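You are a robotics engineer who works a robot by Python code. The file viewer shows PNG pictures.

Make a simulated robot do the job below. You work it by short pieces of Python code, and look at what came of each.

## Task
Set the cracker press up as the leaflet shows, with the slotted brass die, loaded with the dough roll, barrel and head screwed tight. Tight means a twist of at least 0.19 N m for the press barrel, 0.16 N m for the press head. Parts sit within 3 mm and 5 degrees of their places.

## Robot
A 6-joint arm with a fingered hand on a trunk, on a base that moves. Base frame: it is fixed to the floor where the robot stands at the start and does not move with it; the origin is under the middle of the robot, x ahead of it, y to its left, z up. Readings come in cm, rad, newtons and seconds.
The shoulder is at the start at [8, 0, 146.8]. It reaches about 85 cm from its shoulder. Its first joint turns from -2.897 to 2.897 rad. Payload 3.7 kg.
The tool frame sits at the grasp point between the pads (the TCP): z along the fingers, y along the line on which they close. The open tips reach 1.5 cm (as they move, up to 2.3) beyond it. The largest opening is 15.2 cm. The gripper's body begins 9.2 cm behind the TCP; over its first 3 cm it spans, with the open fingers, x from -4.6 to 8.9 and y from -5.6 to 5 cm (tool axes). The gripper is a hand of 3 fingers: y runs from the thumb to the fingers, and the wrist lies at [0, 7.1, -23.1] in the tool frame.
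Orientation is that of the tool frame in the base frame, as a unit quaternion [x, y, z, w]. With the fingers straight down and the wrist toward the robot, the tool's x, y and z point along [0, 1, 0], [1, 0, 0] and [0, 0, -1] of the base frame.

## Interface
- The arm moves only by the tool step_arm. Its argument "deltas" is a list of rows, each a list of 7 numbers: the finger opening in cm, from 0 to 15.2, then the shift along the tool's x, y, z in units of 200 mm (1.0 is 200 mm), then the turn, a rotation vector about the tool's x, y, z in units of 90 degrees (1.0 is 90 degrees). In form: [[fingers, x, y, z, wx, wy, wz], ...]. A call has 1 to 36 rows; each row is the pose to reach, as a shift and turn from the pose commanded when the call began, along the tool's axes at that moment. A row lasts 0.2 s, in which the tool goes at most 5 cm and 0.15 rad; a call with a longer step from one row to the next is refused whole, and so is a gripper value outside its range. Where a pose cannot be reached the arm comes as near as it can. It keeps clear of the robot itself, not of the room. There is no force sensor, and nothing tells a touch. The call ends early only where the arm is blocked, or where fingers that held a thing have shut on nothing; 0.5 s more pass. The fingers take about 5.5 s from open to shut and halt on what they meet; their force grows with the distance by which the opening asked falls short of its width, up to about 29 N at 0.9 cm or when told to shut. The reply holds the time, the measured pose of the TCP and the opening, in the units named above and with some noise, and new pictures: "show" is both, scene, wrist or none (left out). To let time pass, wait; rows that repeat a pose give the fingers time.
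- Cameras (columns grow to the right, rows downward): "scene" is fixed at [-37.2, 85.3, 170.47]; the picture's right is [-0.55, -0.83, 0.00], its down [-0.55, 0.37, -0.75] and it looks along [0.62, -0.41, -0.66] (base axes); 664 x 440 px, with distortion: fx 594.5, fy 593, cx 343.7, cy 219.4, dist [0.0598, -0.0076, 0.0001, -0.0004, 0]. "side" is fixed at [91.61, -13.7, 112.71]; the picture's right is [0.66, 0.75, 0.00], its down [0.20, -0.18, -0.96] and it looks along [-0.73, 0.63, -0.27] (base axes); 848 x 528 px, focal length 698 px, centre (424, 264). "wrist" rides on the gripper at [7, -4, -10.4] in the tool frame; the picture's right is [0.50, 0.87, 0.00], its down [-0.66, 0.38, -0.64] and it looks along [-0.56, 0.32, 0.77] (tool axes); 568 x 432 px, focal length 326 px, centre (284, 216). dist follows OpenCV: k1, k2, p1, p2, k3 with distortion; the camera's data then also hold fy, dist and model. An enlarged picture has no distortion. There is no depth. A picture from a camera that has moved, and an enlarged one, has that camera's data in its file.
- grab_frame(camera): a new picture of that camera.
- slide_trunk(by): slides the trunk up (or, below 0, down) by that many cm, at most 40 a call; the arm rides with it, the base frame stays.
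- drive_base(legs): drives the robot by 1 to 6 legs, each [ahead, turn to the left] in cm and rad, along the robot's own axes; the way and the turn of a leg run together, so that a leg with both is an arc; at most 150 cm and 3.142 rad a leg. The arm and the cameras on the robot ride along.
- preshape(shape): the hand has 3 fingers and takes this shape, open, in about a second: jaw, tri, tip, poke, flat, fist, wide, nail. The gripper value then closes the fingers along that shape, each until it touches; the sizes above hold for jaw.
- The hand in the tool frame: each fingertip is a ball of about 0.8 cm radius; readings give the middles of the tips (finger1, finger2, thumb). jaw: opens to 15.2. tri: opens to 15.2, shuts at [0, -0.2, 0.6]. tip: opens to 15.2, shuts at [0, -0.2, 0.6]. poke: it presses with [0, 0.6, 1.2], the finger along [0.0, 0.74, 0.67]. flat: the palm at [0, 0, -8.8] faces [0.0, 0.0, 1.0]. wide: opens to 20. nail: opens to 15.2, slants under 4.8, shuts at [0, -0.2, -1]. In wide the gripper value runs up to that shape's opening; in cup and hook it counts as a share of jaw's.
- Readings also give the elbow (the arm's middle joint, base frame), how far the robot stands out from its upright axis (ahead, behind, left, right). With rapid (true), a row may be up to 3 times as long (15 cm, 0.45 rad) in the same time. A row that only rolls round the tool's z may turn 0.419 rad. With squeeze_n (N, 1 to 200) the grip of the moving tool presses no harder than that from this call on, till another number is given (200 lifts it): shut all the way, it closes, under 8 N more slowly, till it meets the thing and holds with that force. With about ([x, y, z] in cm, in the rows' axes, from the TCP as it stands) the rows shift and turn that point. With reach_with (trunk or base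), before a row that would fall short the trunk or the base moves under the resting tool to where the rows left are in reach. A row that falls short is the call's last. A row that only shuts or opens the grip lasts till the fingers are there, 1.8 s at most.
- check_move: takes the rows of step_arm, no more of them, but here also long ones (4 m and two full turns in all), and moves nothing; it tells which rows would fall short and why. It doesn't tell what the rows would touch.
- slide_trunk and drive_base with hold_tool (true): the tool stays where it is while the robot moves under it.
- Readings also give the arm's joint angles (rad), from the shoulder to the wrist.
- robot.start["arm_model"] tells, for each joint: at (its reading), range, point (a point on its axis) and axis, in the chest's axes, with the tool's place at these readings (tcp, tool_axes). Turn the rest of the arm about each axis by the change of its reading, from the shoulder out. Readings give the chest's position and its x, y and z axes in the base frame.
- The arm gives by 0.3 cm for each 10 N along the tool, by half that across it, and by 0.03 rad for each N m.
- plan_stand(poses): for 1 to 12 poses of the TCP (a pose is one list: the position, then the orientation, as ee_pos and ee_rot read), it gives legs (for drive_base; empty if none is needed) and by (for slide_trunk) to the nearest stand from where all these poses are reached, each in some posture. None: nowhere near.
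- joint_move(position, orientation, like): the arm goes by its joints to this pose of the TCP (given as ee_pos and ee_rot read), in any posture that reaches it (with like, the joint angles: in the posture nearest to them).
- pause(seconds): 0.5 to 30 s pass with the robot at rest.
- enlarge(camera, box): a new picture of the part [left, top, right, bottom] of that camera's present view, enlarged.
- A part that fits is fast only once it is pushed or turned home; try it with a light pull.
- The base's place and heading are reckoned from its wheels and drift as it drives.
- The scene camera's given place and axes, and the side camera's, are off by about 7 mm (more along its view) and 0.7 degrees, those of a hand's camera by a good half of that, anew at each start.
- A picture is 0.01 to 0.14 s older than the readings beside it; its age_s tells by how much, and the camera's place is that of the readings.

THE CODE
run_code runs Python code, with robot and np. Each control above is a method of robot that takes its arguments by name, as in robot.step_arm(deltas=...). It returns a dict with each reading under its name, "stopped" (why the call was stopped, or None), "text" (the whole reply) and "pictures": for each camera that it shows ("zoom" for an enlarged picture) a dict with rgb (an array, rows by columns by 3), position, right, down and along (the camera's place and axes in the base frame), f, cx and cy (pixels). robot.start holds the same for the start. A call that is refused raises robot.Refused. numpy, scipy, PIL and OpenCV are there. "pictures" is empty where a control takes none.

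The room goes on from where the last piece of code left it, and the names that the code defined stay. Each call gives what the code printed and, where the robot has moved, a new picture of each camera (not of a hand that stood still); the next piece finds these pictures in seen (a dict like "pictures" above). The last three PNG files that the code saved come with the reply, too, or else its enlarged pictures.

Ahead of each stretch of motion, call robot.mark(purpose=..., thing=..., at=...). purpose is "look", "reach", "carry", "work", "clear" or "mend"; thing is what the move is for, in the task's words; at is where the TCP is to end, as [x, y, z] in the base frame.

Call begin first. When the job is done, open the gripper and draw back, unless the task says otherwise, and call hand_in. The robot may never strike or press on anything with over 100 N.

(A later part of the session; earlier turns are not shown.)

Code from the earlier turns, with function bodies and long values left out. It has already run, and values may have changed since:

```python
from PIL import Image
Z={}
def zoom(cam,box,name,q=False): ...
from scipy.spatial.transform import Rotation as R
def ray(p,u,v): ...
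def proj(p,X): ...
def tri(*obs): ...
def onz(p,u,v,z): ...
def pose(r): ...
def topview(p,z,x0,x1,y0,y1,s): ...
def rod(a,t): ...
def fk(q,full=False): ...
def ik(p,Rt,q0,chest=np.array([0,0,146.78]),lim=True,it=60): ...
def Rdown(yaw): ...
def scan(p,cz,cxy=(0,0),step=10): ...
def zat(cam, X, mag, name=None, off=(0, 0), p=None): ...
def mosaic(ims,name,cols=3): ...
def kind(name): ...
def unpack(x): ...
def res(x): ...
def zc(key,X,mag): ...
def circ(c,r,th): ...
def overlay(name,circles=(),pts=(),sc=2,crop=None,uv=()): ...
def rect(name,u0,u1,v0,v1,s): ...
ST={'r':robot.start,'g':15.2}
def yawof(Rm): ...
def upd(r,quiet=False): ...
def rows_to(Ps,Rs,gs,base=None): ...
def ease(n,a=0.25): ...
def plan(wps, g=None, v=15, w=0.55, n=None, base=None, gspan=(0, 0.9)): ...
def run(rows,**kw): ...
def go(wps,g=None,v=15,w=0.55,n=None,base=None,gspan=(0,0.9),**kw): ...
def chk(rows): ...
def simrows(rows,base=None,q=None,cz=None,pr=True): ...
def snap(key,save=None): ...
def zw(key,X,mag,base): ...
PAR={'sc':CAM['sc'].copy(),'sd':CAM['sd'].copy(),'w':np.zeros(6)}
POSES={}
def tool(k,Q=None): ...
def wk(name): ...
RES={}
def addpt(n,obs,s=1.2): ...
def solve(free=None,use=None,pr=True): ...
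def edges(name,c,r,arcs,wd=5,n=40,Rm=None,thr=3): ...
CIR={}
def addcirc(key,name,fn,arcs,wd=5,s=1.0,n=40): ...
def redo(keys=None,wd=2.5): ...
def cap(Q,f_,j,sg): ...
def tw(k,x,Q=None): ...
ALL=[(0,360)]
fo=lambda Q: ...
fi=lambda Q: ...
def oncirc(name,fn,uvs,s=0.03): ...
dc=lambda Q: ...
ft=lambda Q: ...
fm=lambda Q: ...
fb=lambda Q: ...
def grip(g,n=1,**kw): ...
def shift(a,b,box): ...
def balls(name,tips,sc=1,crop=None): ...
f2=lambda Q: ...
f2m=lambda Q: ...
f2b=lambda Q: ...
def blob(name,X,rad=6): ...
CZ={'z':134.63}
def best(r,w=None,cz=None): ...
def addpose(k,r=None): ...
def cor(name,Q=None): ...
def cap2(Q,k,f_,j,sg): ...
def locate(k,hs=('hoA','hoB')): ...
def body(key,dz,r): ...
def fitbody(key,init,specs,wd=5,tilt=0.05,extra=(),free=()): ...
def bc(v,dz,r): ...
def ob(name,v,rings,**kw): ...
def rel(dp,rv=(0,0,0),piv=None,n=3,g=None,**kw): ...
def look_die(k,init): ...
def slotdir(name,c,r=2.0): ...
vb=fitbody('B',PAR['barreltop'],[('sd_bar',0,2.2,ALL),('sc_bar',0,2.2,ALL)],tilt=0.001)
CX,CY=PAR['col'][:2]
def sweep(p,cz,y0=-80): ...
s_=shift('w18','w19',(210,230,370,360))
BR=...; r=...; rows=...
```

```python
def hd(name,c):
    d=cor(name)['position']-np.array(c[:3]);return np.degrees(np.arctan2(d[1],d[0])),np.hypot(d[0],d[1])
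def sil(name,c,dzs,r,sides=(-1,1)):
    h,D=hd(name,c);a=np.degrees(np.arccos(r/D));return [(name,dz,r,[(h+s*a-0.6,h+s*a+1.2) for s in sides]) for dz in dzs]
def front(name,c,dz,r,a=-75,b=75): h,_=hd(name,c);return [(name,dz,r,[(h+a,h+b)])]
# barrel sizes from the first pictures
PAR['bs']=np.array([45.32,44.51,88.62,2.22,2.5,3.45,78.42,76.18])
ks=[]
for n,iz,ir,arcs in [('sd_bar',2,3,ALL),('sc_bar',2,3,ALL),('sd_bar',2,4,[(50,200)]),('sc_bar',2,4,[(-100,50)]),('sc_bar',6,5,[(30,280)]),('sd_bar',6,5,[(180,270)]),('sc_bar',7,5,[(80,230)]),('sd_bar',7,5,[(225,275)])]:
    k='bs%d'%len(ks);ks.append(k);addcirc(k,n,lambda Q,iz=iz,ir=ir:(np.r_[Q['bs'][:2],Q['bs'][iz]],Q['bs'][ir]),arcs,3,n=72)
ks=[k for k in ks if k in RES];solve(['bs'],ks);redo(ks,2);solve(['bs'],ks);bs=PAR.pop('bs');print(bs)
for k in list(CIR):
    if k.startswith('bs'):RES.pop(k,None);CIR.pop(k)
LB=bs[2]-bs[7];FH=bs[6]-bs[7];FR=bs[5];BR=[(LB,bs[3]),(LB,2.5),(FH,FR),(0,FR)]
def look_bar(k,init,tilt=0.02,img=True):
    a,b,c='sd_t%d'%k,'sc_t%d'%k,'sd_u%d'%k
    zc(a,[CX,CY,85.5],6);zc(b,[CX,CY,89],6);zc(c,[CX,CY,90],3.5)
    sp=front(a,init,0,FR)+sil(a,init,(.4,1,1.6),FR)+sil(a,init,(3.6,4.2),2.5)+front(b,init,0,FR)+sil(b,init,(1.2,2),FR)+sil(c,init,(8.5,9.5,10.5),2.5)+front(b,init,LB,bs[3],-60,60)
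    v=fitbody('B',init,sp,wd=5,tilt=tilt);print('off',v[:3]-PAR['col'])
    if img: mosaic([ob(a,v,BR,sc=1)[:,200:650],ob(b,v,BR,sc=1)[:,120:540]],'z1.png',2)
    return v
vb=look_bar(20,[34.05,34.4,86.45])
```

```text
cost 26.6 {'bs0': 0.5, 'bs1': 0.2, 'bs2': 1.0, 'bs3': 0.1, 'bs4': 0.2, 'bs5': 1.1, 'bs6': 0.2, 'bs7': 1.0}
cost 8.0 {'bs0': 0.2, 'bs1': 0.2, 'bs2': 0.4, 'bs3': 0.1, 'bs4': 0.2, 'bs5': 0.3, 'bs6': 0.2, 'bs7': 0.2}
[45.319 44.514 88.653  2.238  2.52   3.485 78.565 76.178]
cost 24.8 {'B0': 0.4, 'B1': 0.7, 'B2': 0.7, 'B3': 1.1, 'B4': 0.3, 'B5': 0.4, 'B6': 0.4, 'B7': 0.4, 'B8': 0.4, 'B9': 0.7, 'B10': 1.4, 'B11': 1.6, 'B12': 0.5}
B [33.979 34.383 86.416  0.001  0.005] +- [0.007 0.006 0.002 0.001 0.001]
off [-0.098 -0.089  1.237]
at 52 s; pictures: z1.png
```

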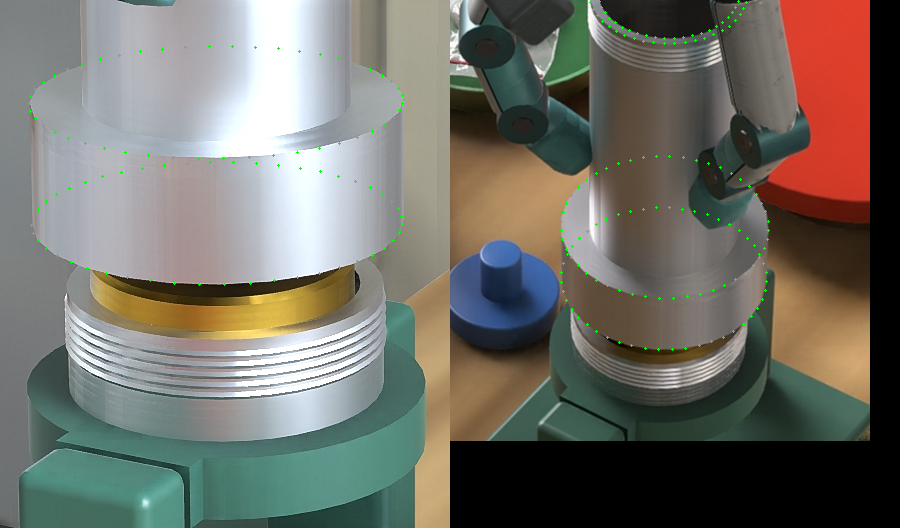

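```python
def relpath(dps,yaws=None,g=None,**kw):
    P,Rm=pose(ST['r']);yaws=np.zeros(len(dps)) if yaws is None else yaws
    gs=[ST['g']]*len(dps) if g is None else (g if np.ndim(g) else [g]*len(dps))
    return run(rows_to([P+np.array(d) for d in dps],[R.from_euler('z',y,degrees=True).as_matrix()@Rm for y in yaws],gs),**kw)
relpath([[.08,.07,-.35],[.09,.08,-.8],[.09,.08,-1.2],[.09,.08,-1.5],[.09,.08,-1.7]])
snap('w21');addpose(21);print(shift('w20','w21',(210,230,370,360)),POSES[21][0])
vb=look_bar(21,[CX,CY,POSES[21][0][2]-6.52])
```

```text
t 54.0 P [34.03 34.41 91.3 ] yaw -3.2 tilt [ 0.003 -0.003] w 4.55 cz 147.57 stop None 
  q [-0.799, 0.593, 0.0, 0.848, 0.536, -1.897, 0.909] tips [[2.62, 1.51, 0.57], [-2.61, 1.56, 0.61], [-0.03, -2.96, 0.59]]
(0, 0, 0.9787190556526184) [34.106 34.395 91.31 ]
cost 69.5 {'B0': 1.1, 'B1': 0.9, 'B2': 0.9, 'B3': 0.8, 'B4': 1.6, 'B5': 1.4, 'B6': 1.2, 'B7': 0.3, 'B8': 0.9, 'B9': 0.7, 'B10': 0.2, 'B11': 1.7, 'B12': 0.8}
B [34.012 34.519 84.755  0.005  0.002] +- [0.008 0.006 0.003 0.001 0.001]
off [-0.065  0.047 -0.424]
at 54 s; pictures: scene, wrist, side, z1.png
```

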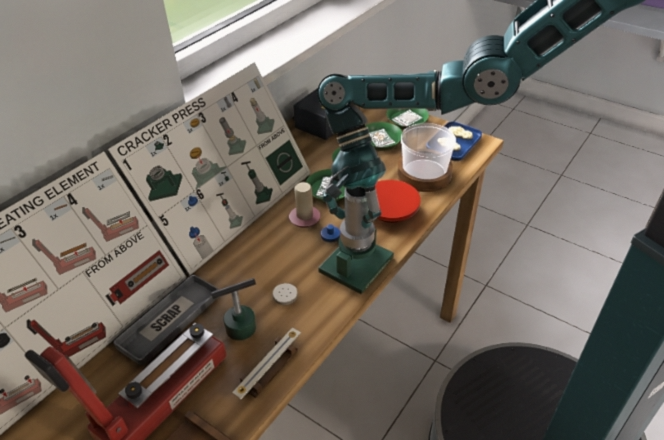

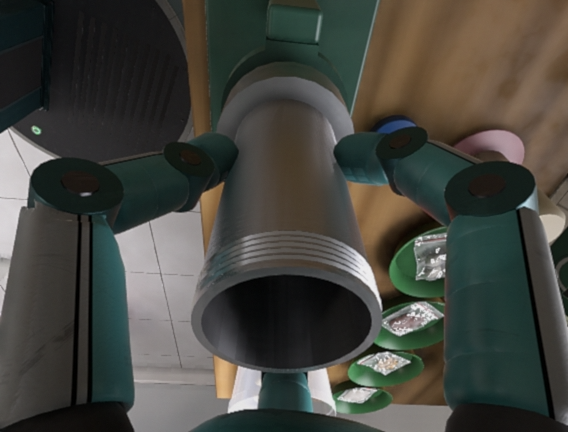

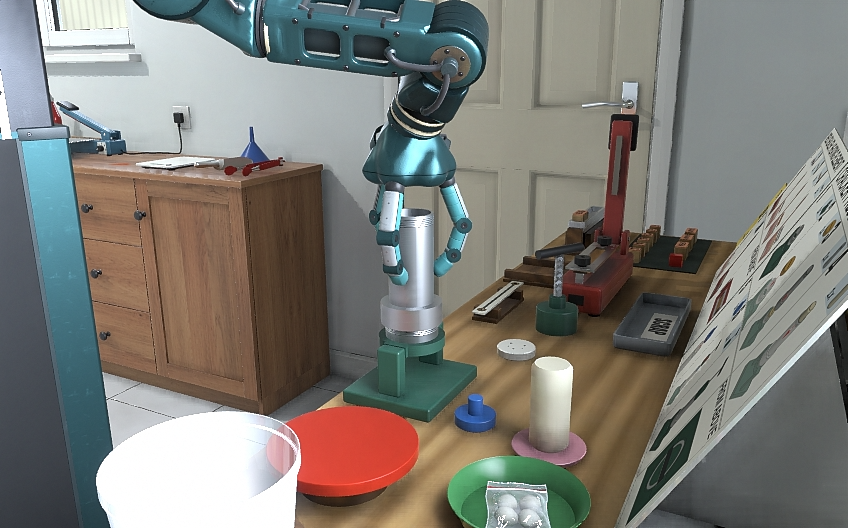

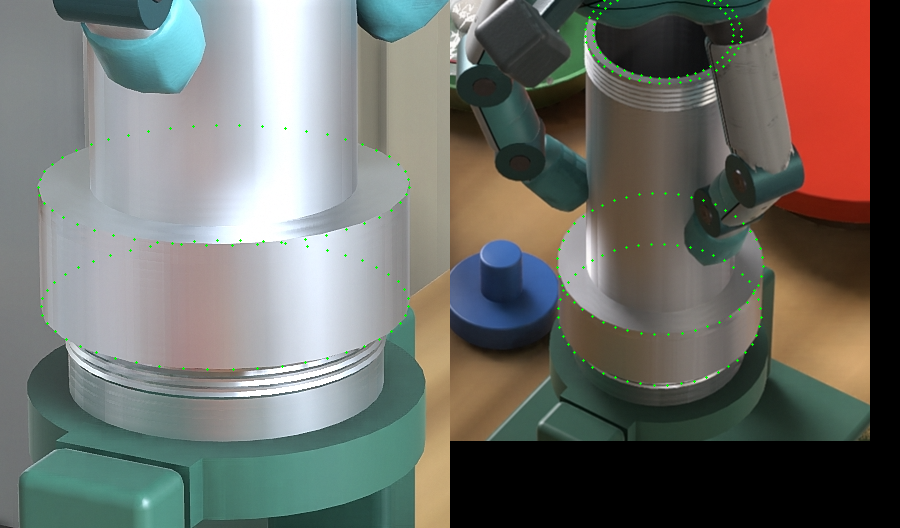

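```python
relpath([[0.02,0,-.3],[0.03,0,-.6]])
snap('w22');addpose(22);print(shift('w20','w22',(210,230,370,360)),POSES[22][0])
vb=look_bar(22,[CX,CY,POSES[22][0][2]-6.53])
```

```text
t 54.9 P [34.05 34.42 90.73] yaw -3.2 tilt [0. 0.] w 4.55 cz 147.59 stop None 
  q [-0.798, 0.607, 0.0, 0.798, 0.531, -1.868, 0.888] tips [[2.57, 1.49, 0.43], [-2.61, 1.56, 0.61], [-0.03, -2.96, 0.59]]
(0, 1, 0.9674559235572815) [34.101 34.42  90.722]
cost 31.4 {'B0': 0.5, 'B1': 0.6, 'B2': 0.7, 'B3': 0.4, 'B4': 1.3, 'B5': 1.3, 'B6': 0.4, 'B7': 0.1, 'B8': 0.5, 'B9': 1.3, 'B10': 0.7, 'B11': 1.2, 'B12': 0.6}
B [34.071 34.474 84.201  0.004  0.001] +- [0.007 0.006 0.003 0.001 0.001]
off [-0.006  0.002 -0.978]
at 55 s; pictures: scene, wrist, side, z1.png
```

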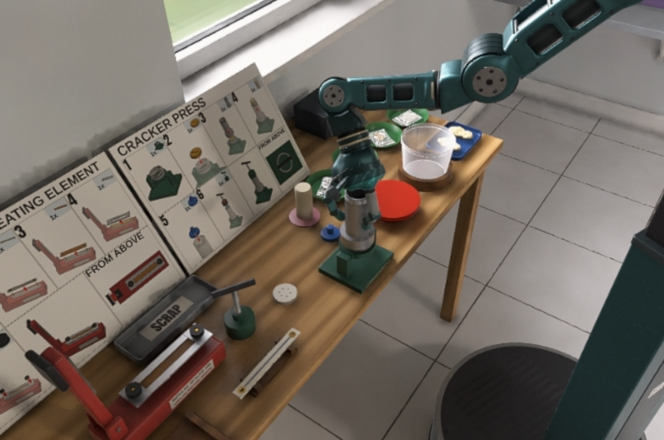

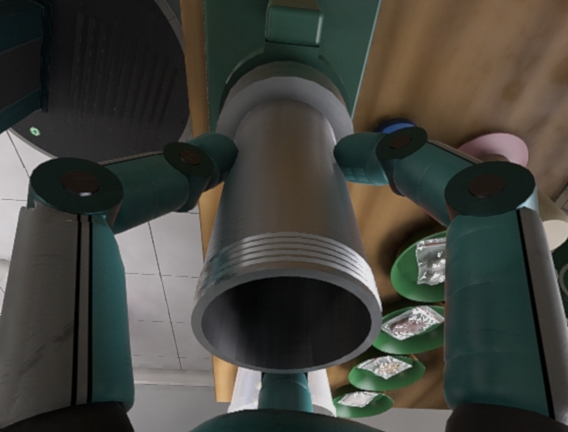

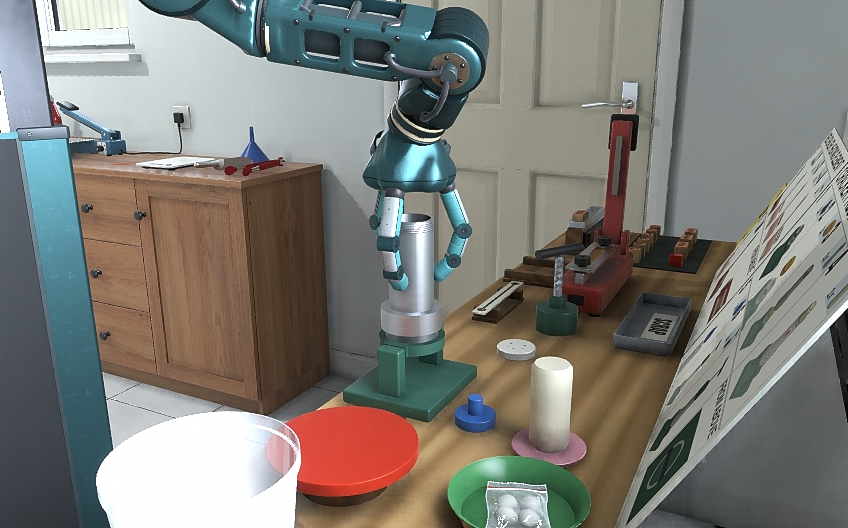

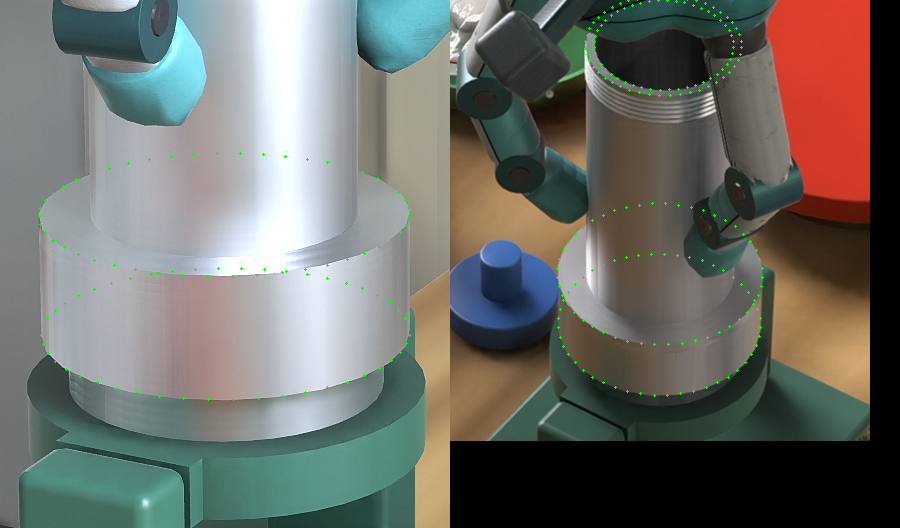

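```python
def wz(k):
    Z['w%d_top'%k]=zoom('wrist',[184,222,394,382],None);Z['w%d_fl'%k]=zoom('wrist',[204,50,364,172],None)
wz(22)
Z['sd_ref']=zoom('side',[338,340,484,430],None)
def stand():
    Z['sd_now']=zoom('side',[338,340,484,430],None);o=[]
    for b in [(10,270,110,400),(470,380,580,500),(740,120,840,250)]:
        s_=shift('sd_ref','sd_now',b);o.append((s_[0],s_[1],round(s_[2],2)))
    print('stand',o);return max(abs(v) for s_ in o for v in s_[:2])
robot.mark(purpose='work',thing='press barrel',at=[CX,CY,90.4])
n=8;s=np.arange(1,n+1)/n
relpath([[0,0,-.2]]+[[0,0,-.2-.06*t] for t in s],[0]+list(-55*s))
snap('w23');addpose(23);print(shift('w22','w23',(210,230,370,360)),POSES[23][0]);wz(23);stand()
vb=look_bar(23,[CX,CY,84.12])
mosaic([np.asarray(Z[k]['rgb']).astype(np.uint8) for k in('w22_top','w23_top','w22_fl','w23_fl')],'z2.png',2)
```

```text
t 57.2 P [34.13 34.51 90.66] yaw -58.1 tilt [-0.002 -0.001] w 4.61 cz 147.59 stop None 
  q [-0.763, 0.354, 0.0, 1.23, 0.686, -1.454, 1.74] tips [[2.57, 1.49, 0.43], [-2.64, 1.53, 0.52], [-0.03, -2.96, 0.59]]
(0, 3, 0.6374842524528503) [34.092 34.447 90.6  ]
stand [(0, 0, 1.0), (0, 0, 1.0), (0, 0, 1.0)]
cost 16.3 {'B0': 0.6, 'B1': 0.3, 'B2': 0.2, 'B3': 0.2, 'B4': 0.3, 'B5': 0.5, 'B6': 0.3, 'B7': 0.5, 'B8': 0.9, 'B9': 0.4, 'B10': 0.2, 'B11': 0.2, 'B12': 0.8}
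B [34.066 34.474 84.169  0.003 -0.001] +- [0.007 0.006 0.003 0.001 0.001]
off [-0.012  0.002 -1.01 ]
at 57 s; pictures: scene, wrist, side, z1.png, z2.png
```

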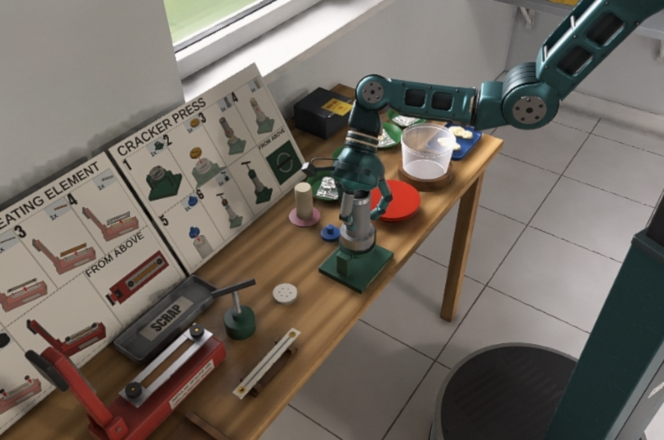

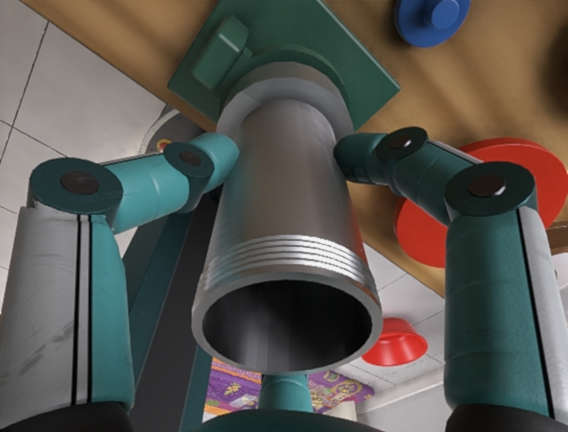

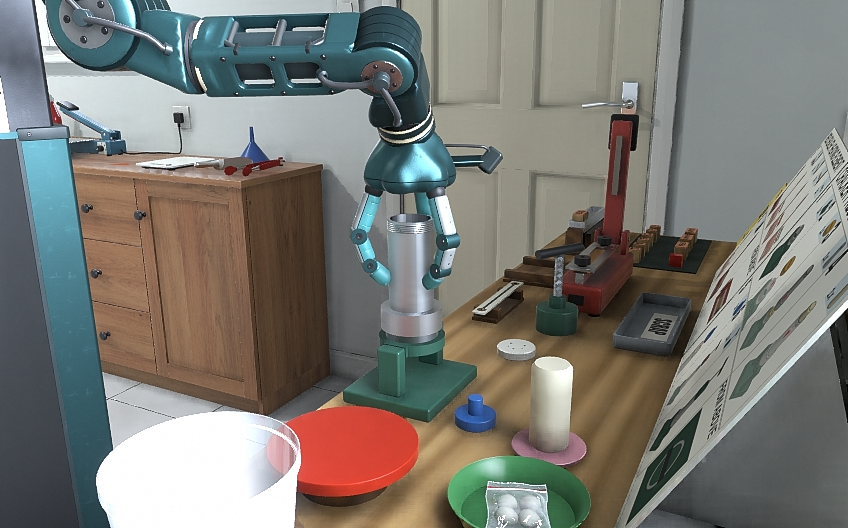

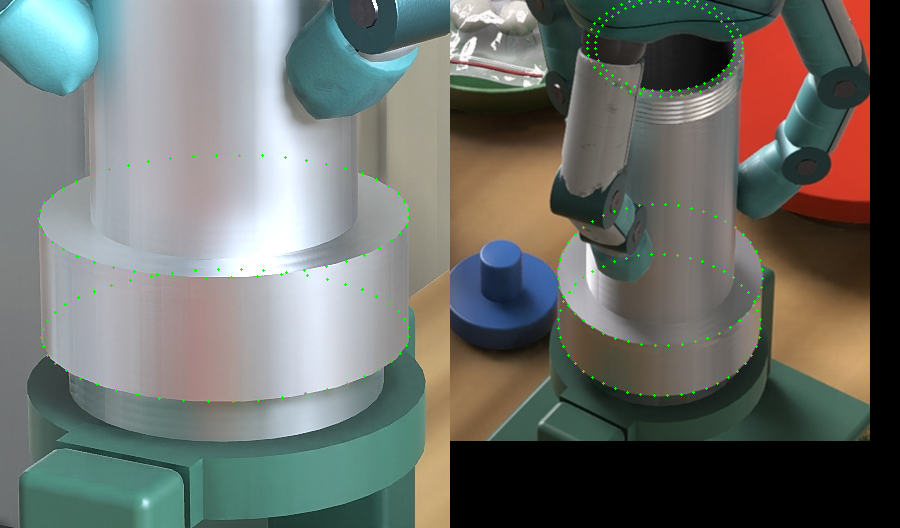

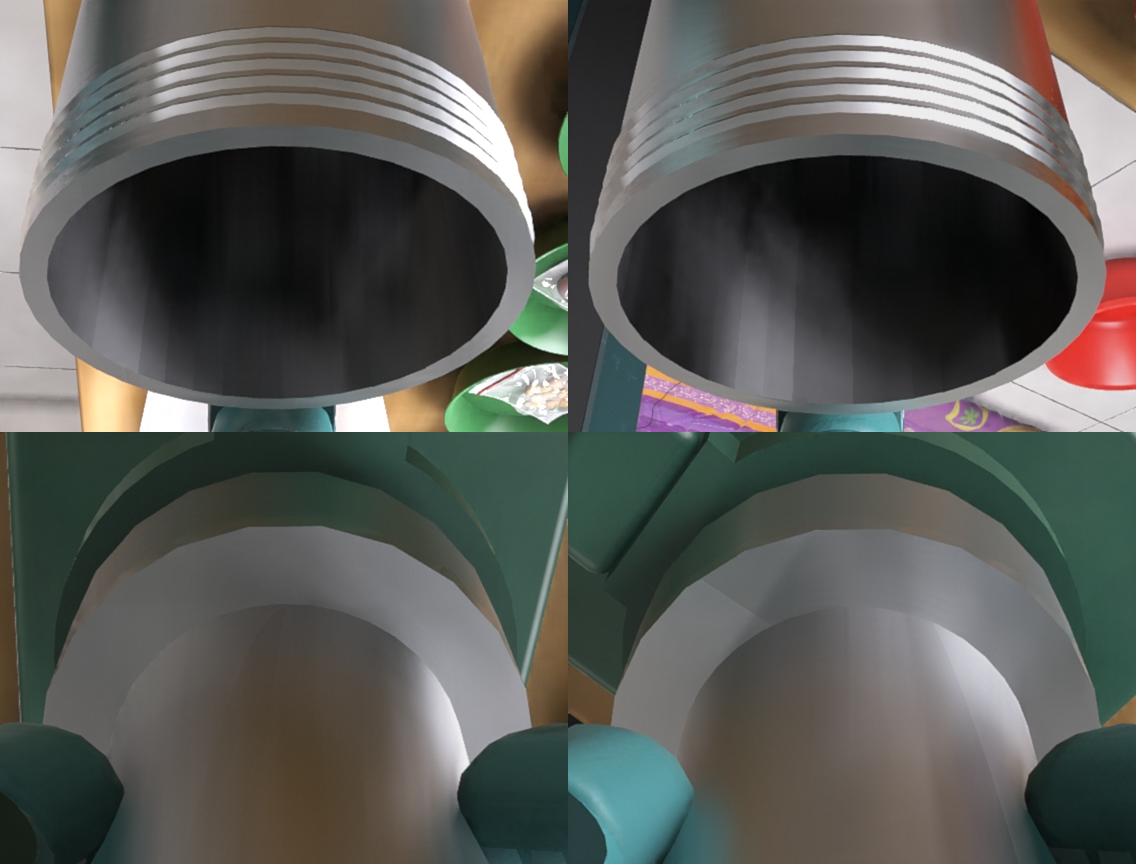

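```python
relpath([[0,0,-.03*t] for t in s],list(-58*s))
snap('w24');addpose(24);print(POSES[24][0]);wz(24);stand()
vb=look_bar(24,[CX,CY,84.14],img=False)
def phase(name,c,r,arcs,ns=(20,),wd=7):
    E=edges(name,c,r,arcs,wd,n=720,thr=1.5);p=cor(name)
    Pp=np.array([onz(p,u,v,c[2]) for u,v in E[:,1:3]])-c;th=np.arctan2(Pp[:,1],Pp[:,0]);rr=np.hypot(Pp[:,0],Pp[:,1]);out=[]
    for n in ns:
        A=np.stack([np.ones_like(th),np.cos(th),np.sin(th),np.cos(2*th),np.sin(2*th),np.cos(n*th),np.sin(n*th)],1);w=np.ones(len(th))
        for i in range(8):
            x=np.linalg.lstsq(A*w[:,None],rr*w,rcond=None)[0];w=1/np.sqrt(1+((A@x-rr)/0.015)**2)
        out.append((n,round(float(np.hypot(x[5],x[6])),4),round(float(np.degrees(np.arctan2(x[6],x[5]))/n%(360/n)),1)))
    return out
def barphase(k,z):
    c=np.array([CX,CY,z+FH]);h,_=hd('w%d_fl'%k,c);o=phase('w%d_fl'%k,c,FR,[(h-60,h+60)],ns=(18,20,24))
    h2,_=hd('sd_t%d'%k,c);o2=phase('sd_t%d'%k,np.array([CX,CY,z]),FR,[(h2-60,h2+60)],ns=(18,20,24),wd=4)
    E=edges('sd_t%d'%k,np.array([CX,CY,z]),FR,[(h2-54,h2+54)],4,n=720);dv=np.mean(((E[:,1:3]-proj(cor('sd_t%d'%k),circ([CX,CY,z],FR,E[:,0])))*E[:,3:5]).sum(1)/E[:,4])
    print(k,'yaw %.1f'%yawof(POSES[k][1]),o,o2,'z %.4f'%(z-dv/51.5))
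for k,z in((22,84.2),(23,84.17),(24,84.14)):barphase(k,z)
```

```text
t 59.3 P [34.14 34.51 90.65] yaw -115.9 tilt [0.001 0.004] w 4.61 cz 147.52 stop None 
  q [-0.883, 0.188, 0.0, 1.475, 0.183, -0.984, 2.859] tips [[2.57, 1.49, 0.43], [-2.65, 1.45, 0.59], [-0.03, -2.96, 0.59]]
[34.077 34.451 90.605]
stand [(0, 0, 1.0), (0, 0, 1.0), (0, 0, 1.0)]
cost 24.1 {'B0': 0.3, 'B1': 0.2, 'B2': 0.2, 'B3': 0.0, 'B4': 1.5, 'B5': 0.8, 'B6': 0.3, 'B7': 0.5, 'B8': 1.1, 'B9': 1.4, 'B10': 1.4, 'B11': 0.5, 'B12': 0.3}
B [34.071 34.476 84.137  0.003  0.   ] +- [0.007 0.006 0.003 0.001 0.001]
off [-0.007  0.003 -1.042]
22 yaw -3.1 [(18, 0.0003, 4.2), (20, 0.0023, 9.6), (24, 0.0158, 5.5)] [(18, 0.0003, 3.0), (20, 0.0041, 5.6), (24, 0.0116, 5.2)] z 84.1968
23 yaw -58.1 [(18, 0.0022, 4.8), (20, 0.0034, 6.6), (24, 0.0124, 10.0)] [(18, 0.0009, 1.1), (20, 0.0032, 12.0), (24, 0.0114, 10.4)] z 84.1659
24 yaw -115.9 [(18, 0.0019, 5.6), (20, 0.0047, 3.2), (24, 0.0135, 12.0)] [(18, 0.001, 6.7), (20, 0.0039, 14.7), (24, 0.0108, 12.5)] z 84.1332
at 59 s; pictures: scene, wrist, side, 183_zoom.png, 184_zoom.png, 185_zoom.png
```

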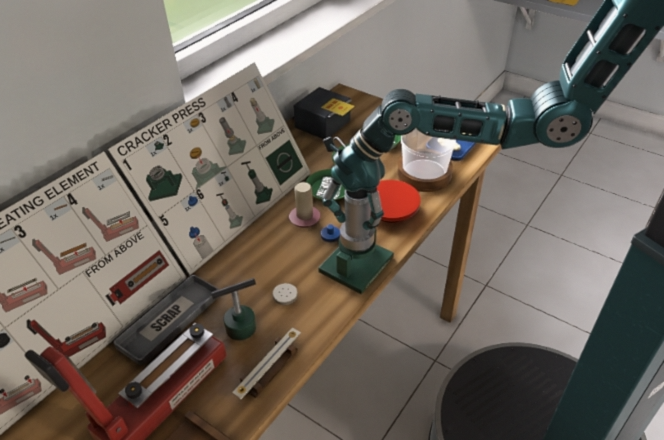

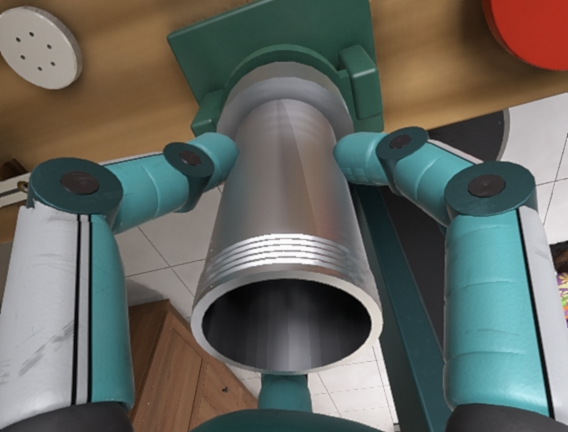

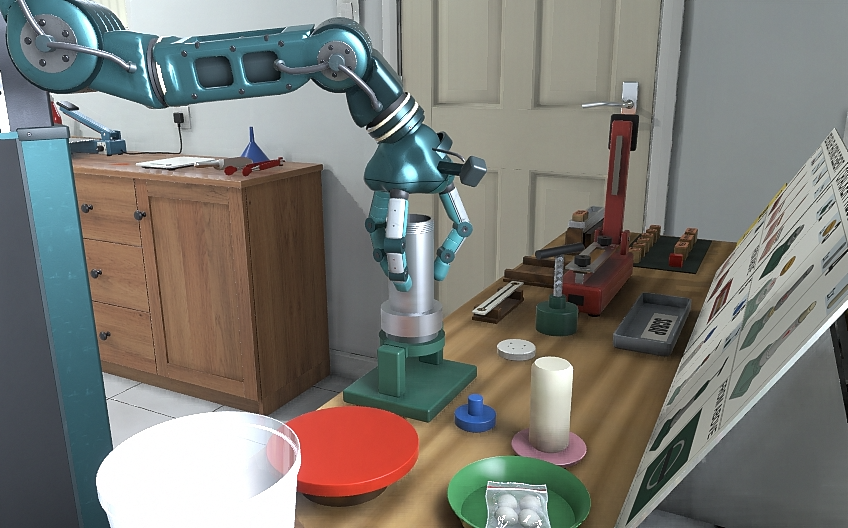

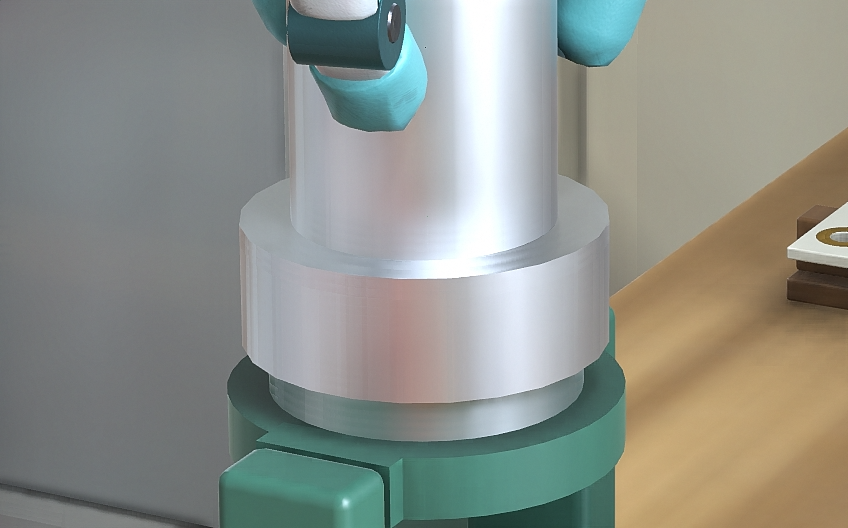

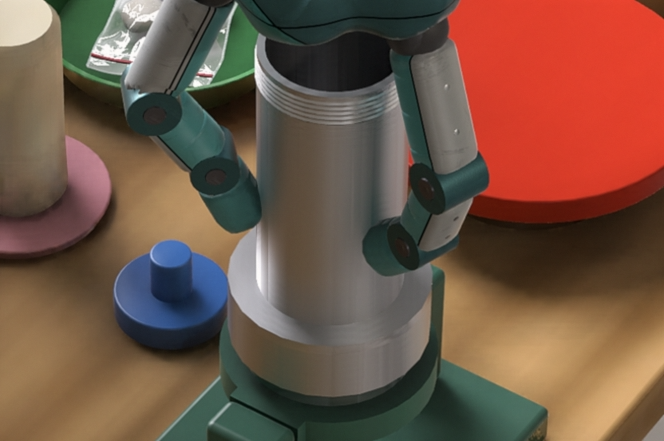

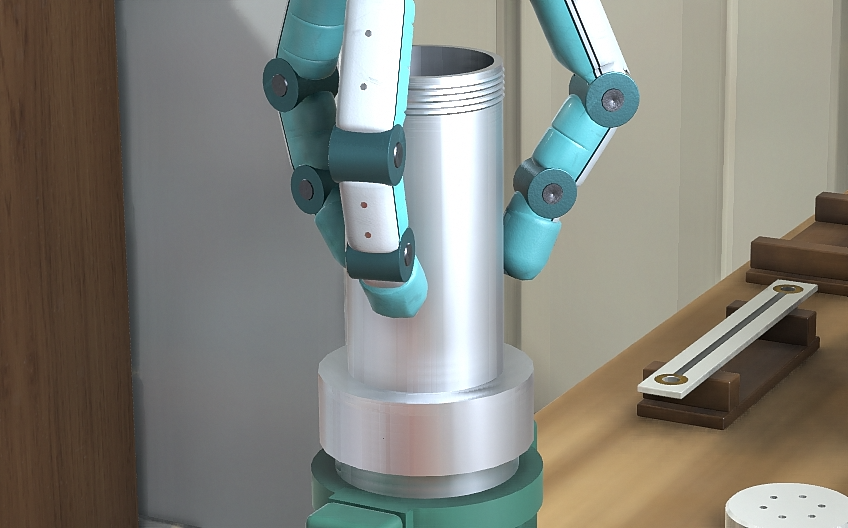

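```python
def rollrows(deg,n,dz=0,g=None,a=0.2):
    s=ease(n,a);P,Rm=pose(ST['r'])
    return [[ST['g'] if g is None else g,0,0,float(-dz*t/20),0,0,float(-deg*t/90)] for t in s]
s_=ease(20,0.15)
rows=[[5.6,0,0,-0.1/20,0,0,0],[6.2,0,0,-0.2/20,0,0,0],[6.2,0,0,-0.55/20,0,0,0]]+[[6.2,0,0,-0.55/20,0,0,float(-336*t/90)] for t in s_]
simrows(rows,base=(POSES[24][0]-[0,0,.15],POSES[24][1]));print(np.diff(s_).max()*np.radians(336))
r=chk(rows)
if 'short' not in r['text'].split('\n')[0]:
    run(rows)
    snap('w25');addpose(25);print(POSES[25][0]);wz(25)
    vb=look_bar(25,[CX,CY,84.14],img=False);barphase(25,84.14)
    Image.fromarray(overlay('w25_top',sc=1)[::2,::2]).save('z1.png')
```

```text
n 23 maxerr 0.00 at 13 margins [1.779 1.336 0.461 2.163 0.044 0.143] maxdq 0.35 qend [-0.961  0.185  0.     1.497 -0.196 -1.007 -2.832]
0.3290948754728585
23 every row is in reach
fingertips at the last pose, as now bent (base frame): [[34.7, 31.5, 90.4], [31.3, 35.5, 90.3], [36.5, 36.4, 90.3]]
t 65.1 P [34.22 34.51 90.93] yaw -140.1 tilt [ 0.    -0.004] w 6.27 cz 147.53 stop None 
  q [-0.965, 0.195, 0.0, 1.48, -0.206, -1.007, -2.822] tips [[3.35, 2.08, 0.56], [-3.37, 1.93, 0.58], [0.02, -3.9, 0.53]]
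[34.181 34.491 90.975]
cost 30.1 {'B0': 0.3, 'B1': 0.1, 'B2': 0.3, 'B3': 0.2, 'B4': 1.4, 'B5': 1.6, 'B6': 0.2, 'B7': 0.5, 'B8': 1.0, 'B9': 1.1, 'B10': 1.1, 'B11': 0.6, 'B12': 0.7}
B [34.068 34.478 84.139  0.004 -0.   ] +- [0.007 0.006 0.003 0.001 0.001]
off [-0.009  0.005 -1.04 ]
25 yaw -140.1 [(18, 0.0033, 14.7), (20, 0.0017, 15.3), (24, 0.0119, 12.5)] [(18, 0.0008, 5.9), (20, 0.0041, 14.7), (24, 0.0113, 12.5)] z 84.1334
at 65 s; pictures: scene, wrist, side, z1.png
```

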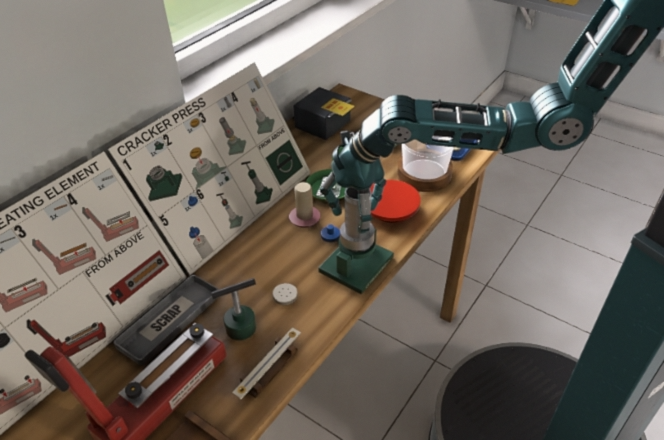

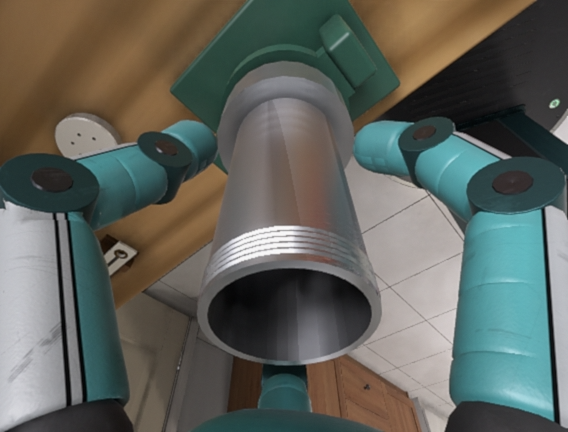

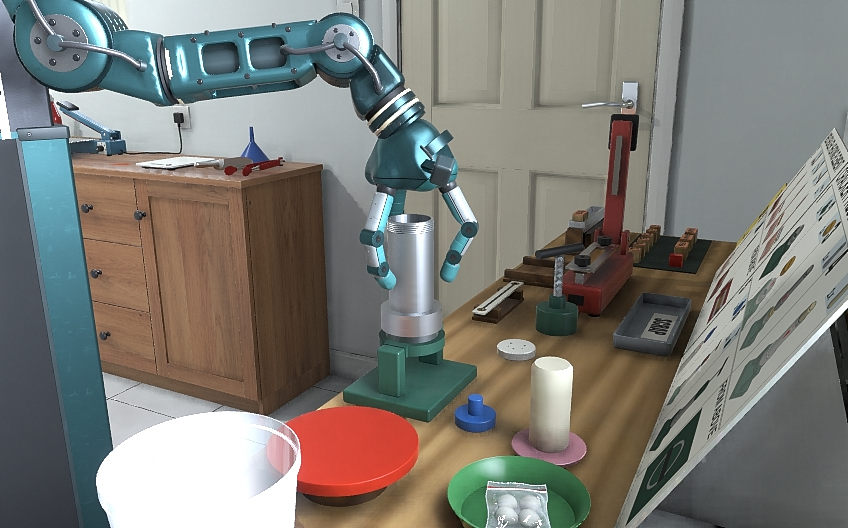

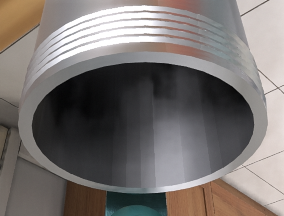

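```python
def barstate(z):
    zc('sd_b',[CX,CY,85.5],6);c=np.array([CX,CY,z]);h2,_=hd('sd_b',c)
    ph=phase('sd_b',c,FR,[(h2-60,h2+60)],ns=(24,),wd=4)[0][2]
    E=edges('sd_b',c,FR,[(h2-52.5,h2+52.5)],4,n=720);dv=np.mean(((E[:,1:3]-proj(cor('sd_b'),circ(c,FR,E[:,0])))*E[:,3:5]).sum(1)/E[:,4])
    return z-dv/51.5,ph
def wrap(a,p=360): return (a+p/2)%p-p/2
BS={'z':84.133,'tot':112.8};BS['z'],BS['ph']=barstate(BS['z'])
def screw(deg,n=4,dp=(0,0,0)):
    y0=yawof(pose(ST['r'])[1]);s=np.arange(1,n+1)/n
    P,Rm=pose(ST['r'])
    rows=rows_to([P+(np.array(dp)+[0,0,-0.2*deg/360])*t for t in s],[R.from_euler('z',-deg*t,degrees=True).as_matrix()@Rm for t in s],[ST['g']]*n)
    r=upd(robot.step_arm(deltas=rows),True);dy=-wrap(yawof(pose(r)[1])-y0)
    z,ph=barstate(BS['z']-0.2*deg/720);est=(BS['z']-z)/0.2*360;tr=est+wrap(BS['ph']-ph-est,15)
    BS.update(z=z,ph=ph,tot=BS['tot']+tr)
    print('yaw %.1f hand %.1f barrel %.1f (z est %.1f) tot %.1f z %.3f'%(yawof(pose(r)[1]),dy,tr,est,BS['tot'],z),pose(r)[0],r['fingertips'],r['stopped'],end=' ')
    return abs(dy-tr)<4 and stand()<=1 and r['stopped'] is None
relpath([[-0.08,-0.02,0]],g=0)
if ST['r']['grip_width']>4.9: grip(0)
for i in range(12):
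    if not screw(27.8):break
print();stand()
Image.fromarray(overlay('sd_now',sc=1)[::2,::2]).save('z1.png')
```

```text
t 66.4 P [34.12 34.42 91.02] yaw -140.3 tilt [ 0.001 -0.003] w 4.4 cz 147.53 stop None 
  q [-0.969, 0.194, 0.0, 1.484, -0.209, -1.009, -2.817] tips [[2.65, 1.47, 0.57], [-2.7, 1.45, 0.55], [-0.06, -2.98, 0.62]]
yaw -167.8 hand 27.5 barrel 27.5 (z est 25.4) tot 140.3 z 84.119 [34.14 34.41 91.01] [[2.65, 1.47, 0.57], [-2.7, 1.45, 0.55], [-0.06, -2.98, 0.62]] None stand [(0, 0, 1.0), (0, 0, 1.0), (0, 0, 1.0)]
yaw 164.3 hand 27.9 barrel 27.1 (z est 27.3) tot 167.4 z 84.104 [34.21 34.51 90.86] [[2.65, 1.47, 0.57], [-2.7, 1.45, 0.55], [-0.06, -2.98, 0.62]] None stand [(0, 0, 1.0), (0, 0, 1.0), (0, 0, 1.0)]
yaw 136.5 hand 27.8 barrel 28.6 (z est 27.7) tot 196.0 z 84.089 [34.21 34.48 90.85] [[2.63, 1.46, 0.57], [-2.7, 1.45, 0.55], [-0.06, -2.98, 0.62]] None stand [(0, 0, 1.0), (0, 0, 1.0), (0, 0, 1.0)]
yaw 108.5 hand 28.0 barrel 27.7 (z est 27.2) tot 223.7 z 84.074 [34.14 34.46 90.96] [[2.63, 1.46, 0.57], [-2.7, 1.45, 0.55], [-0.06, -2.98, 0.62]] None stand [(0, 0, 1.0), (0, 0, 1.0), (0, 0, 1.0)]
yaw 80.7 hand 27.8 barrel 27.9 (z est 27.8) tot 251.6 z 84.058 [34.13 34.43 90.95] [[2.63, 1.46, 0.57], [-2.7, 1.45, 0.55], [-0.06, -2.98, 0.62]] None stand [(0, 0, 1.0), (0, 0, 1.0), (0, 0, 1.0)]
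yaw 52.8 hand 27.9 barrel 27.9 (z est 28.7) tot 279.5 z 84.042 [34.11 34.43 90.94] [[2.63, 1.46, 0.57], [-2.7, 1.45, 0.55], [-0.06, -2.98, 0.62]] None stand [(0, 0, 1.0), (0, 0, 1.0), (0, 0, 1.0)]
yaw 25.2 hand 27.6 barrel 27.5 (z est 26.6) tot 307.0 z 84.027 [34.1  34.41 90.92] [[2.63, 1.46, 0.57], [-2.7, 1.45, 0.55], [-0.06, -2.98, 0.62]] None stand [(0, 0, 1.0), (0, 0, 1.0), (0, 0, 1.0)]
yaw -2.5 hand 27.7 barrel 27.9 (z est 27.7) tot 334.9 z 84.012 [34.1  34.44 90.8 ] [[2.63, 1.46, 0.57], [-2.7, 1.45, 0.55], [-0.06, -2.98, 0.62]] None stand [(0, 0, 1.0), (0, 0, 1.0), (0, 0, 1.0)]
yaw -30.3 hand 27.7 barrel 27.7 (z est 26.0) tot 362.6 z 83.998 [34.08 34.46 90.8 ] [[2.63, 1.46, 0.57], [-2.7, 1.45, 0.55], [-0.06, -2.98, 0.62]] None stand [(0, 0, 1.0), (0, 0, 1.0), (0, 0, 1.0)]
yaw -58.2 hand 27.9 barrel 28.0 (z est 28.5) tot 390.6 z 83.982 [34.09 34.47 90.79] [[2.63, 1.46, 0.57], [-2.7, 1.45, 0.55], [-0.06, -2.98, 0.62]] None stand [(0, 0, 1.0), (0, 0, 1.0), (0, 0, 1.0)]
yaw -85.9 hand 27.7 barrel 27.9 (z est 28.0) tot 418.5 z 83.966 [34.14 34.4  90.72] [[2.63, 1.46, 0.57], [-2.7, 1.45, 0.55], [-0.06, -2.98, 0.62]] None stand [(0, 0, 1.0), (0, 0, 1.0), (0, 0, 1.0)]
yaw -113.9 hand 28.0 barrel 27.9 (z est 27.7) tot 446.4 z 83.951 [34.16 34.42 90.71] [[2.63, 1.46, 0.57], [-2.7, 1.45, 0.55], [-0.06, -2.98, 0.62]] None stand [(0, 0, 1.0), (0, 0, 1.0), (0, 0, 1.0)]

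stand [(0, 0, 1.0), (0, 0, 1.0), (0, 0, 1.0)]
at 82 s; pictures: scene, wrist, side, z1.png
```

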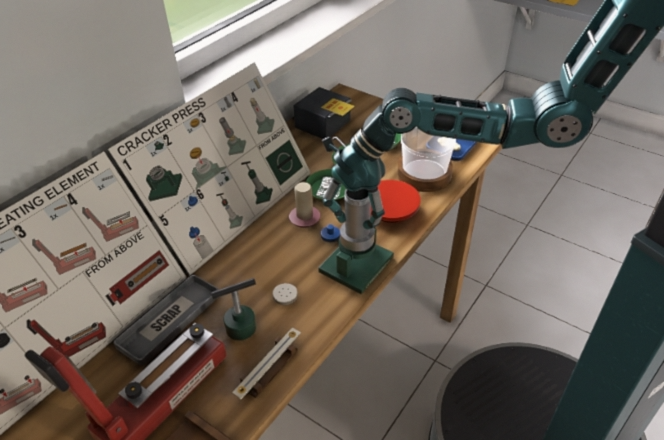

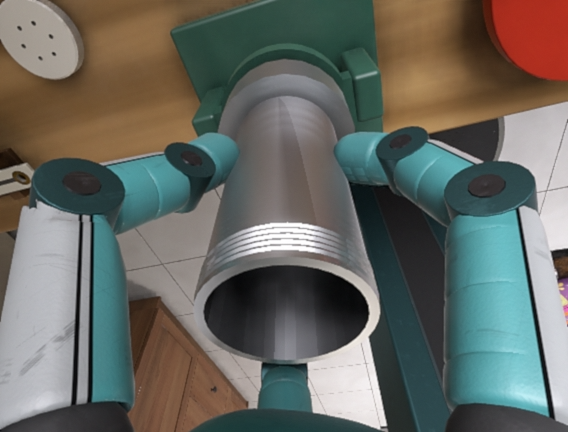

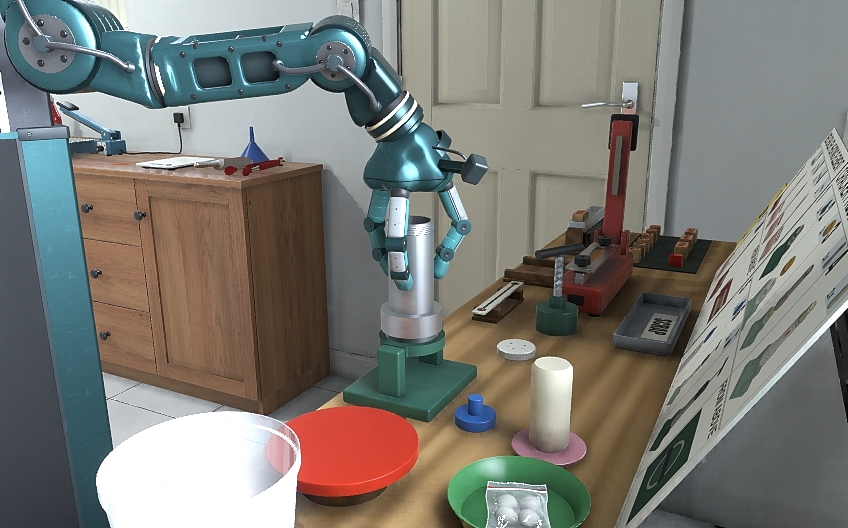

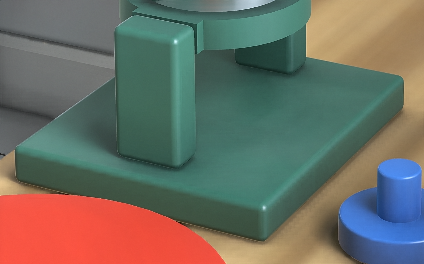

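```python
s_=ease(20,0.15)
rows=[[6.2,0,0,0,0,0,0]]+[[6.2,0,0,-0.2*min(1,t*4)/20,0,0,float(-334*t/90)] for t in s_]
r=chk(rows)
if 'short' not in r['text'].split('\n')[0]:
    run(rows);grip(0,squeeze_n=12)
    print(barstate(BS['z']),BS)
    for i in range(12):
        if not screw(27.8,n=3):break
    print();stand()
    Image.fromarray(overlay('sd_now',sc=1)[::2,::2]).save('z1.png')
```

```text
21 every row is in reach
fingertips at the last pose, as now bent (base frame): [[34.6, 31.5, 90.3], [31.2, 35.5, 90.3], [36.4, 36.4, 90.3]]
t 88.1 P [34.04 34.48 90.86] yaw -139.8 tilt [0.003 0.007] w 6.2 cz 147.54 stop None 
  q [-0.965, 0.183, 0.0, 1.492, -0.199, -0.995, -2.827] tips [[3.33, 1.92, 0.57], [-3.4, 1.93, 0.64], [-0.01, -3.97, 0.63]]
t 89.5 P [34.06 34.51 90.84] yaw -139.8 tilt [0.003 0.007] w 4.48 cz 147.53 stop None 
  q [-0.965, 0.185, 0.0, 1.492, -0.201, -0.995, -2.826] tips [[2.59, 1.49, 0.66], [-2.47, 1.55, 0.54], [0.0, -2.99, 0.58]]
(np.float64(83.95007542870415), 8.9) {'z': np.float64(83.9507371408877), 'tot': np.float64(446.3999999999999), 'ph': 8.9}
yaw -167.2 hand 27.5 barrel 27.2 (z est 27.9) tot 473.6 z 83.935 [34.08 34.53 90.83] [[2.59, 1.49, 0.66], [-2.47, 1.55, 0.54], [0.0, -2.99, 0.58]] None stand [(0, 0, 1.0), (0, 0, 1.0), (0, 0, 1.0)]
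yaw 164.5 hand 28.3 barrel 28.2 (z est 27.7) tot 501.8 z 83.920 [34.09 34.52 90.82] [[2.59, 1.49, 0.66], [-2.47, 1.55, 0.54], [0.0, -2.99, 0.58]] None stand [(0, 0, 1.0), (0, 0, 1.0), (0, 0, 1.0)]
yaw 136.9 hand 27.5 barrel 27.3 (z est 27.6) tot 529.1 z 83.905 [34.13 34.42 90.77] [[2.59, 1.49, 0.66], [-2.56, 1.51, 0.58], [0.0, -2.99, 0.58]] None stand [(0, 0, 1.0), (0, 0, 1.0), (0, 0, 1.0)]
yaw 109.1 hand 27.8 barrel 27.9 (z est 28.1) tot 557.0 z 83.889 [34.14 34.4  90.73] [[2.59, 1.49, 0.66], [-2.56, 1.51, 0.58], [0.0, -2.99, 0.58]] None stand [(0, 0, 1.0), (0, 0, 1.0), (0, 0, 1.0)]
yaw 81.1 hand 28.1 barrel 28.0 (z est 26.7) tot 585.0 z 83.874 [34.05 34.35 90.83] [[2.59, 1.49, 0.66], [-2.56, 1.51, 0.58], [0.0, -2.99, 0.58]] None stand [(0, 0, 1.0), (0, 0, 1.0), (0, 0, 1.0)]
yaw 53.3 hand 27.8 barrel 27.8 (z est 27.4) tot 612.8 z 83.859 [34.05 34.34 90.82] [[2.54, 1.54, 0.5], [-2.56, 1.51, 0.58], [0.0, -2.99, 0.58]] None stand [(0, 0, 1.0), (0, 0, 1.0), (0, 0, 1.0)]
yaw 25.3 hand 28.0 barrel 27.7 (z est 27.6) tot 640.5 z 83.844 [34.04 34.34 90.81] [[2.54, 1.54, 0.5], [-2.56, 1.51, 0.58], [0.0, -2.99, 0.58]] None stand [(0, 0, 1.0), (0, 0, 1.0), (0, 0, 1.0)]
yaw -2.0 hand 27.3 barrel 27.5 (z est 27.4) tot 668.0 z 83.828 [34.03 34.32 90.79] [[2.54, 1.54, 0.5], [-2.56, 1.51, 0.58], [0.0, -2.99, 0.58]] None stand [(0, 0, 1.0), (0, 0, 1.0), (0, 0, 1.0)]
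yaw -30.0 hand 28.1 barrel 27.5 (z est 27.6) tot 695.5 z 83.813 [34.   34.31 90.78] [[2.66, 1.5, 0.55], [-2.52, 1.48, 0.58], [0.0, -2.99, 0.58]] None stand [(0, 0, 1.0), (0, 0, 1.0), (0, 0, 1.0)]
yaw -57.0 hand 27.0 barrel 24.6 (z est 23.5) tot 720.1 z 83.800 [34.04 34.48 90.73] [[2.66, 1.5, 0.55], [-2.57, 1.51, 0.7], [0.0, -2.99, 0.58]] None stand [(0, 0, 1.0), (0, 0, 1.0), (0, 0, 1.0)]
yaw -84.8 hand 27.8 barrel -0.1 (z est 2.5) tot 720.0 z 83.799 [34.01 34.48 90.78] [[2.66, 1.5, 0.55], [-2.53, 1.51, 0.63], [0.0, -2.99, 0.58]] None 
stand [(0, 0, 1.0), (0, 0, 1.0), (0, 0, 1.0)]
at 102 s; pictures: scene, wrist, side, z1.png
```

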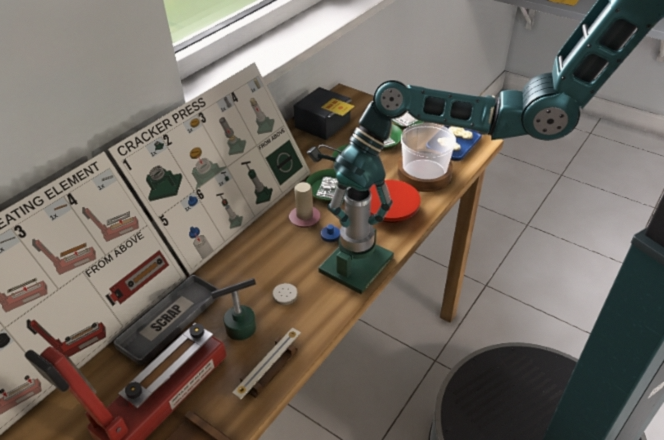

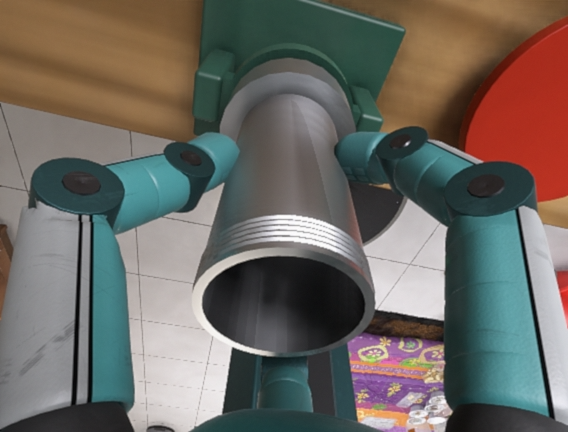

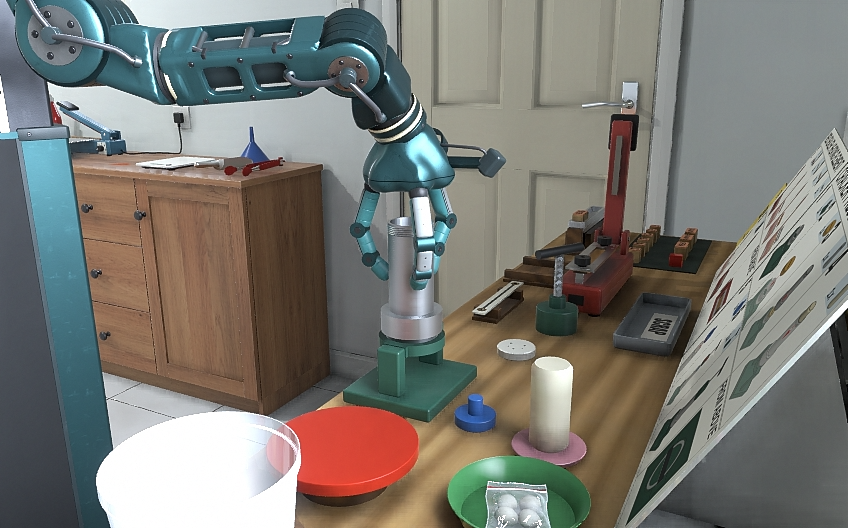

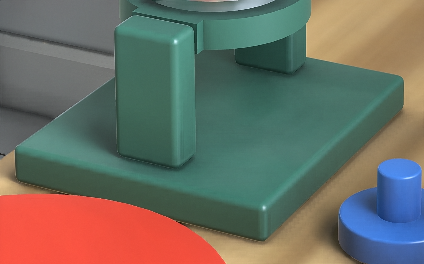

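```python
r=run([[0,0,0,0,0,0,0],[0,0,0,0,0,0,2/90],[0,0,0,0,0,0,5/90],[0,0,0,0,0,0,8/90]],squeeze_n=17)
print(barstate(BS['z']),BS);stand()
Image.fromarray(overlay('sd_b',sc=1)[::2,::2]).save('z1.png')
```

```text
t 104.2 P [34.01 34.49 90.77] yaw -92.1 tilt [-0.004  0.022] w 4.48 cz 147.63 stop None 
  q [-0.805, 0.22, 0.0, 1.431, 0.51, -1.129, 2.318] tips [[2.66, 1.5, 0.55], [-2.53, 1.51, 0.63], [0.0, -2.99, 0.58]]
(np.float64(83.79910954621784), 5.3) {'z': np.float64(83.79853503923151), 'tot': np.float64(719.9999999999999), 'ph': 5.3}
stand [(0, 0, 1.0), (0, 0, 1.0), (0, 0, 1.0)]
at 104 s; pictures: scene, wrist, side, z1.png
```

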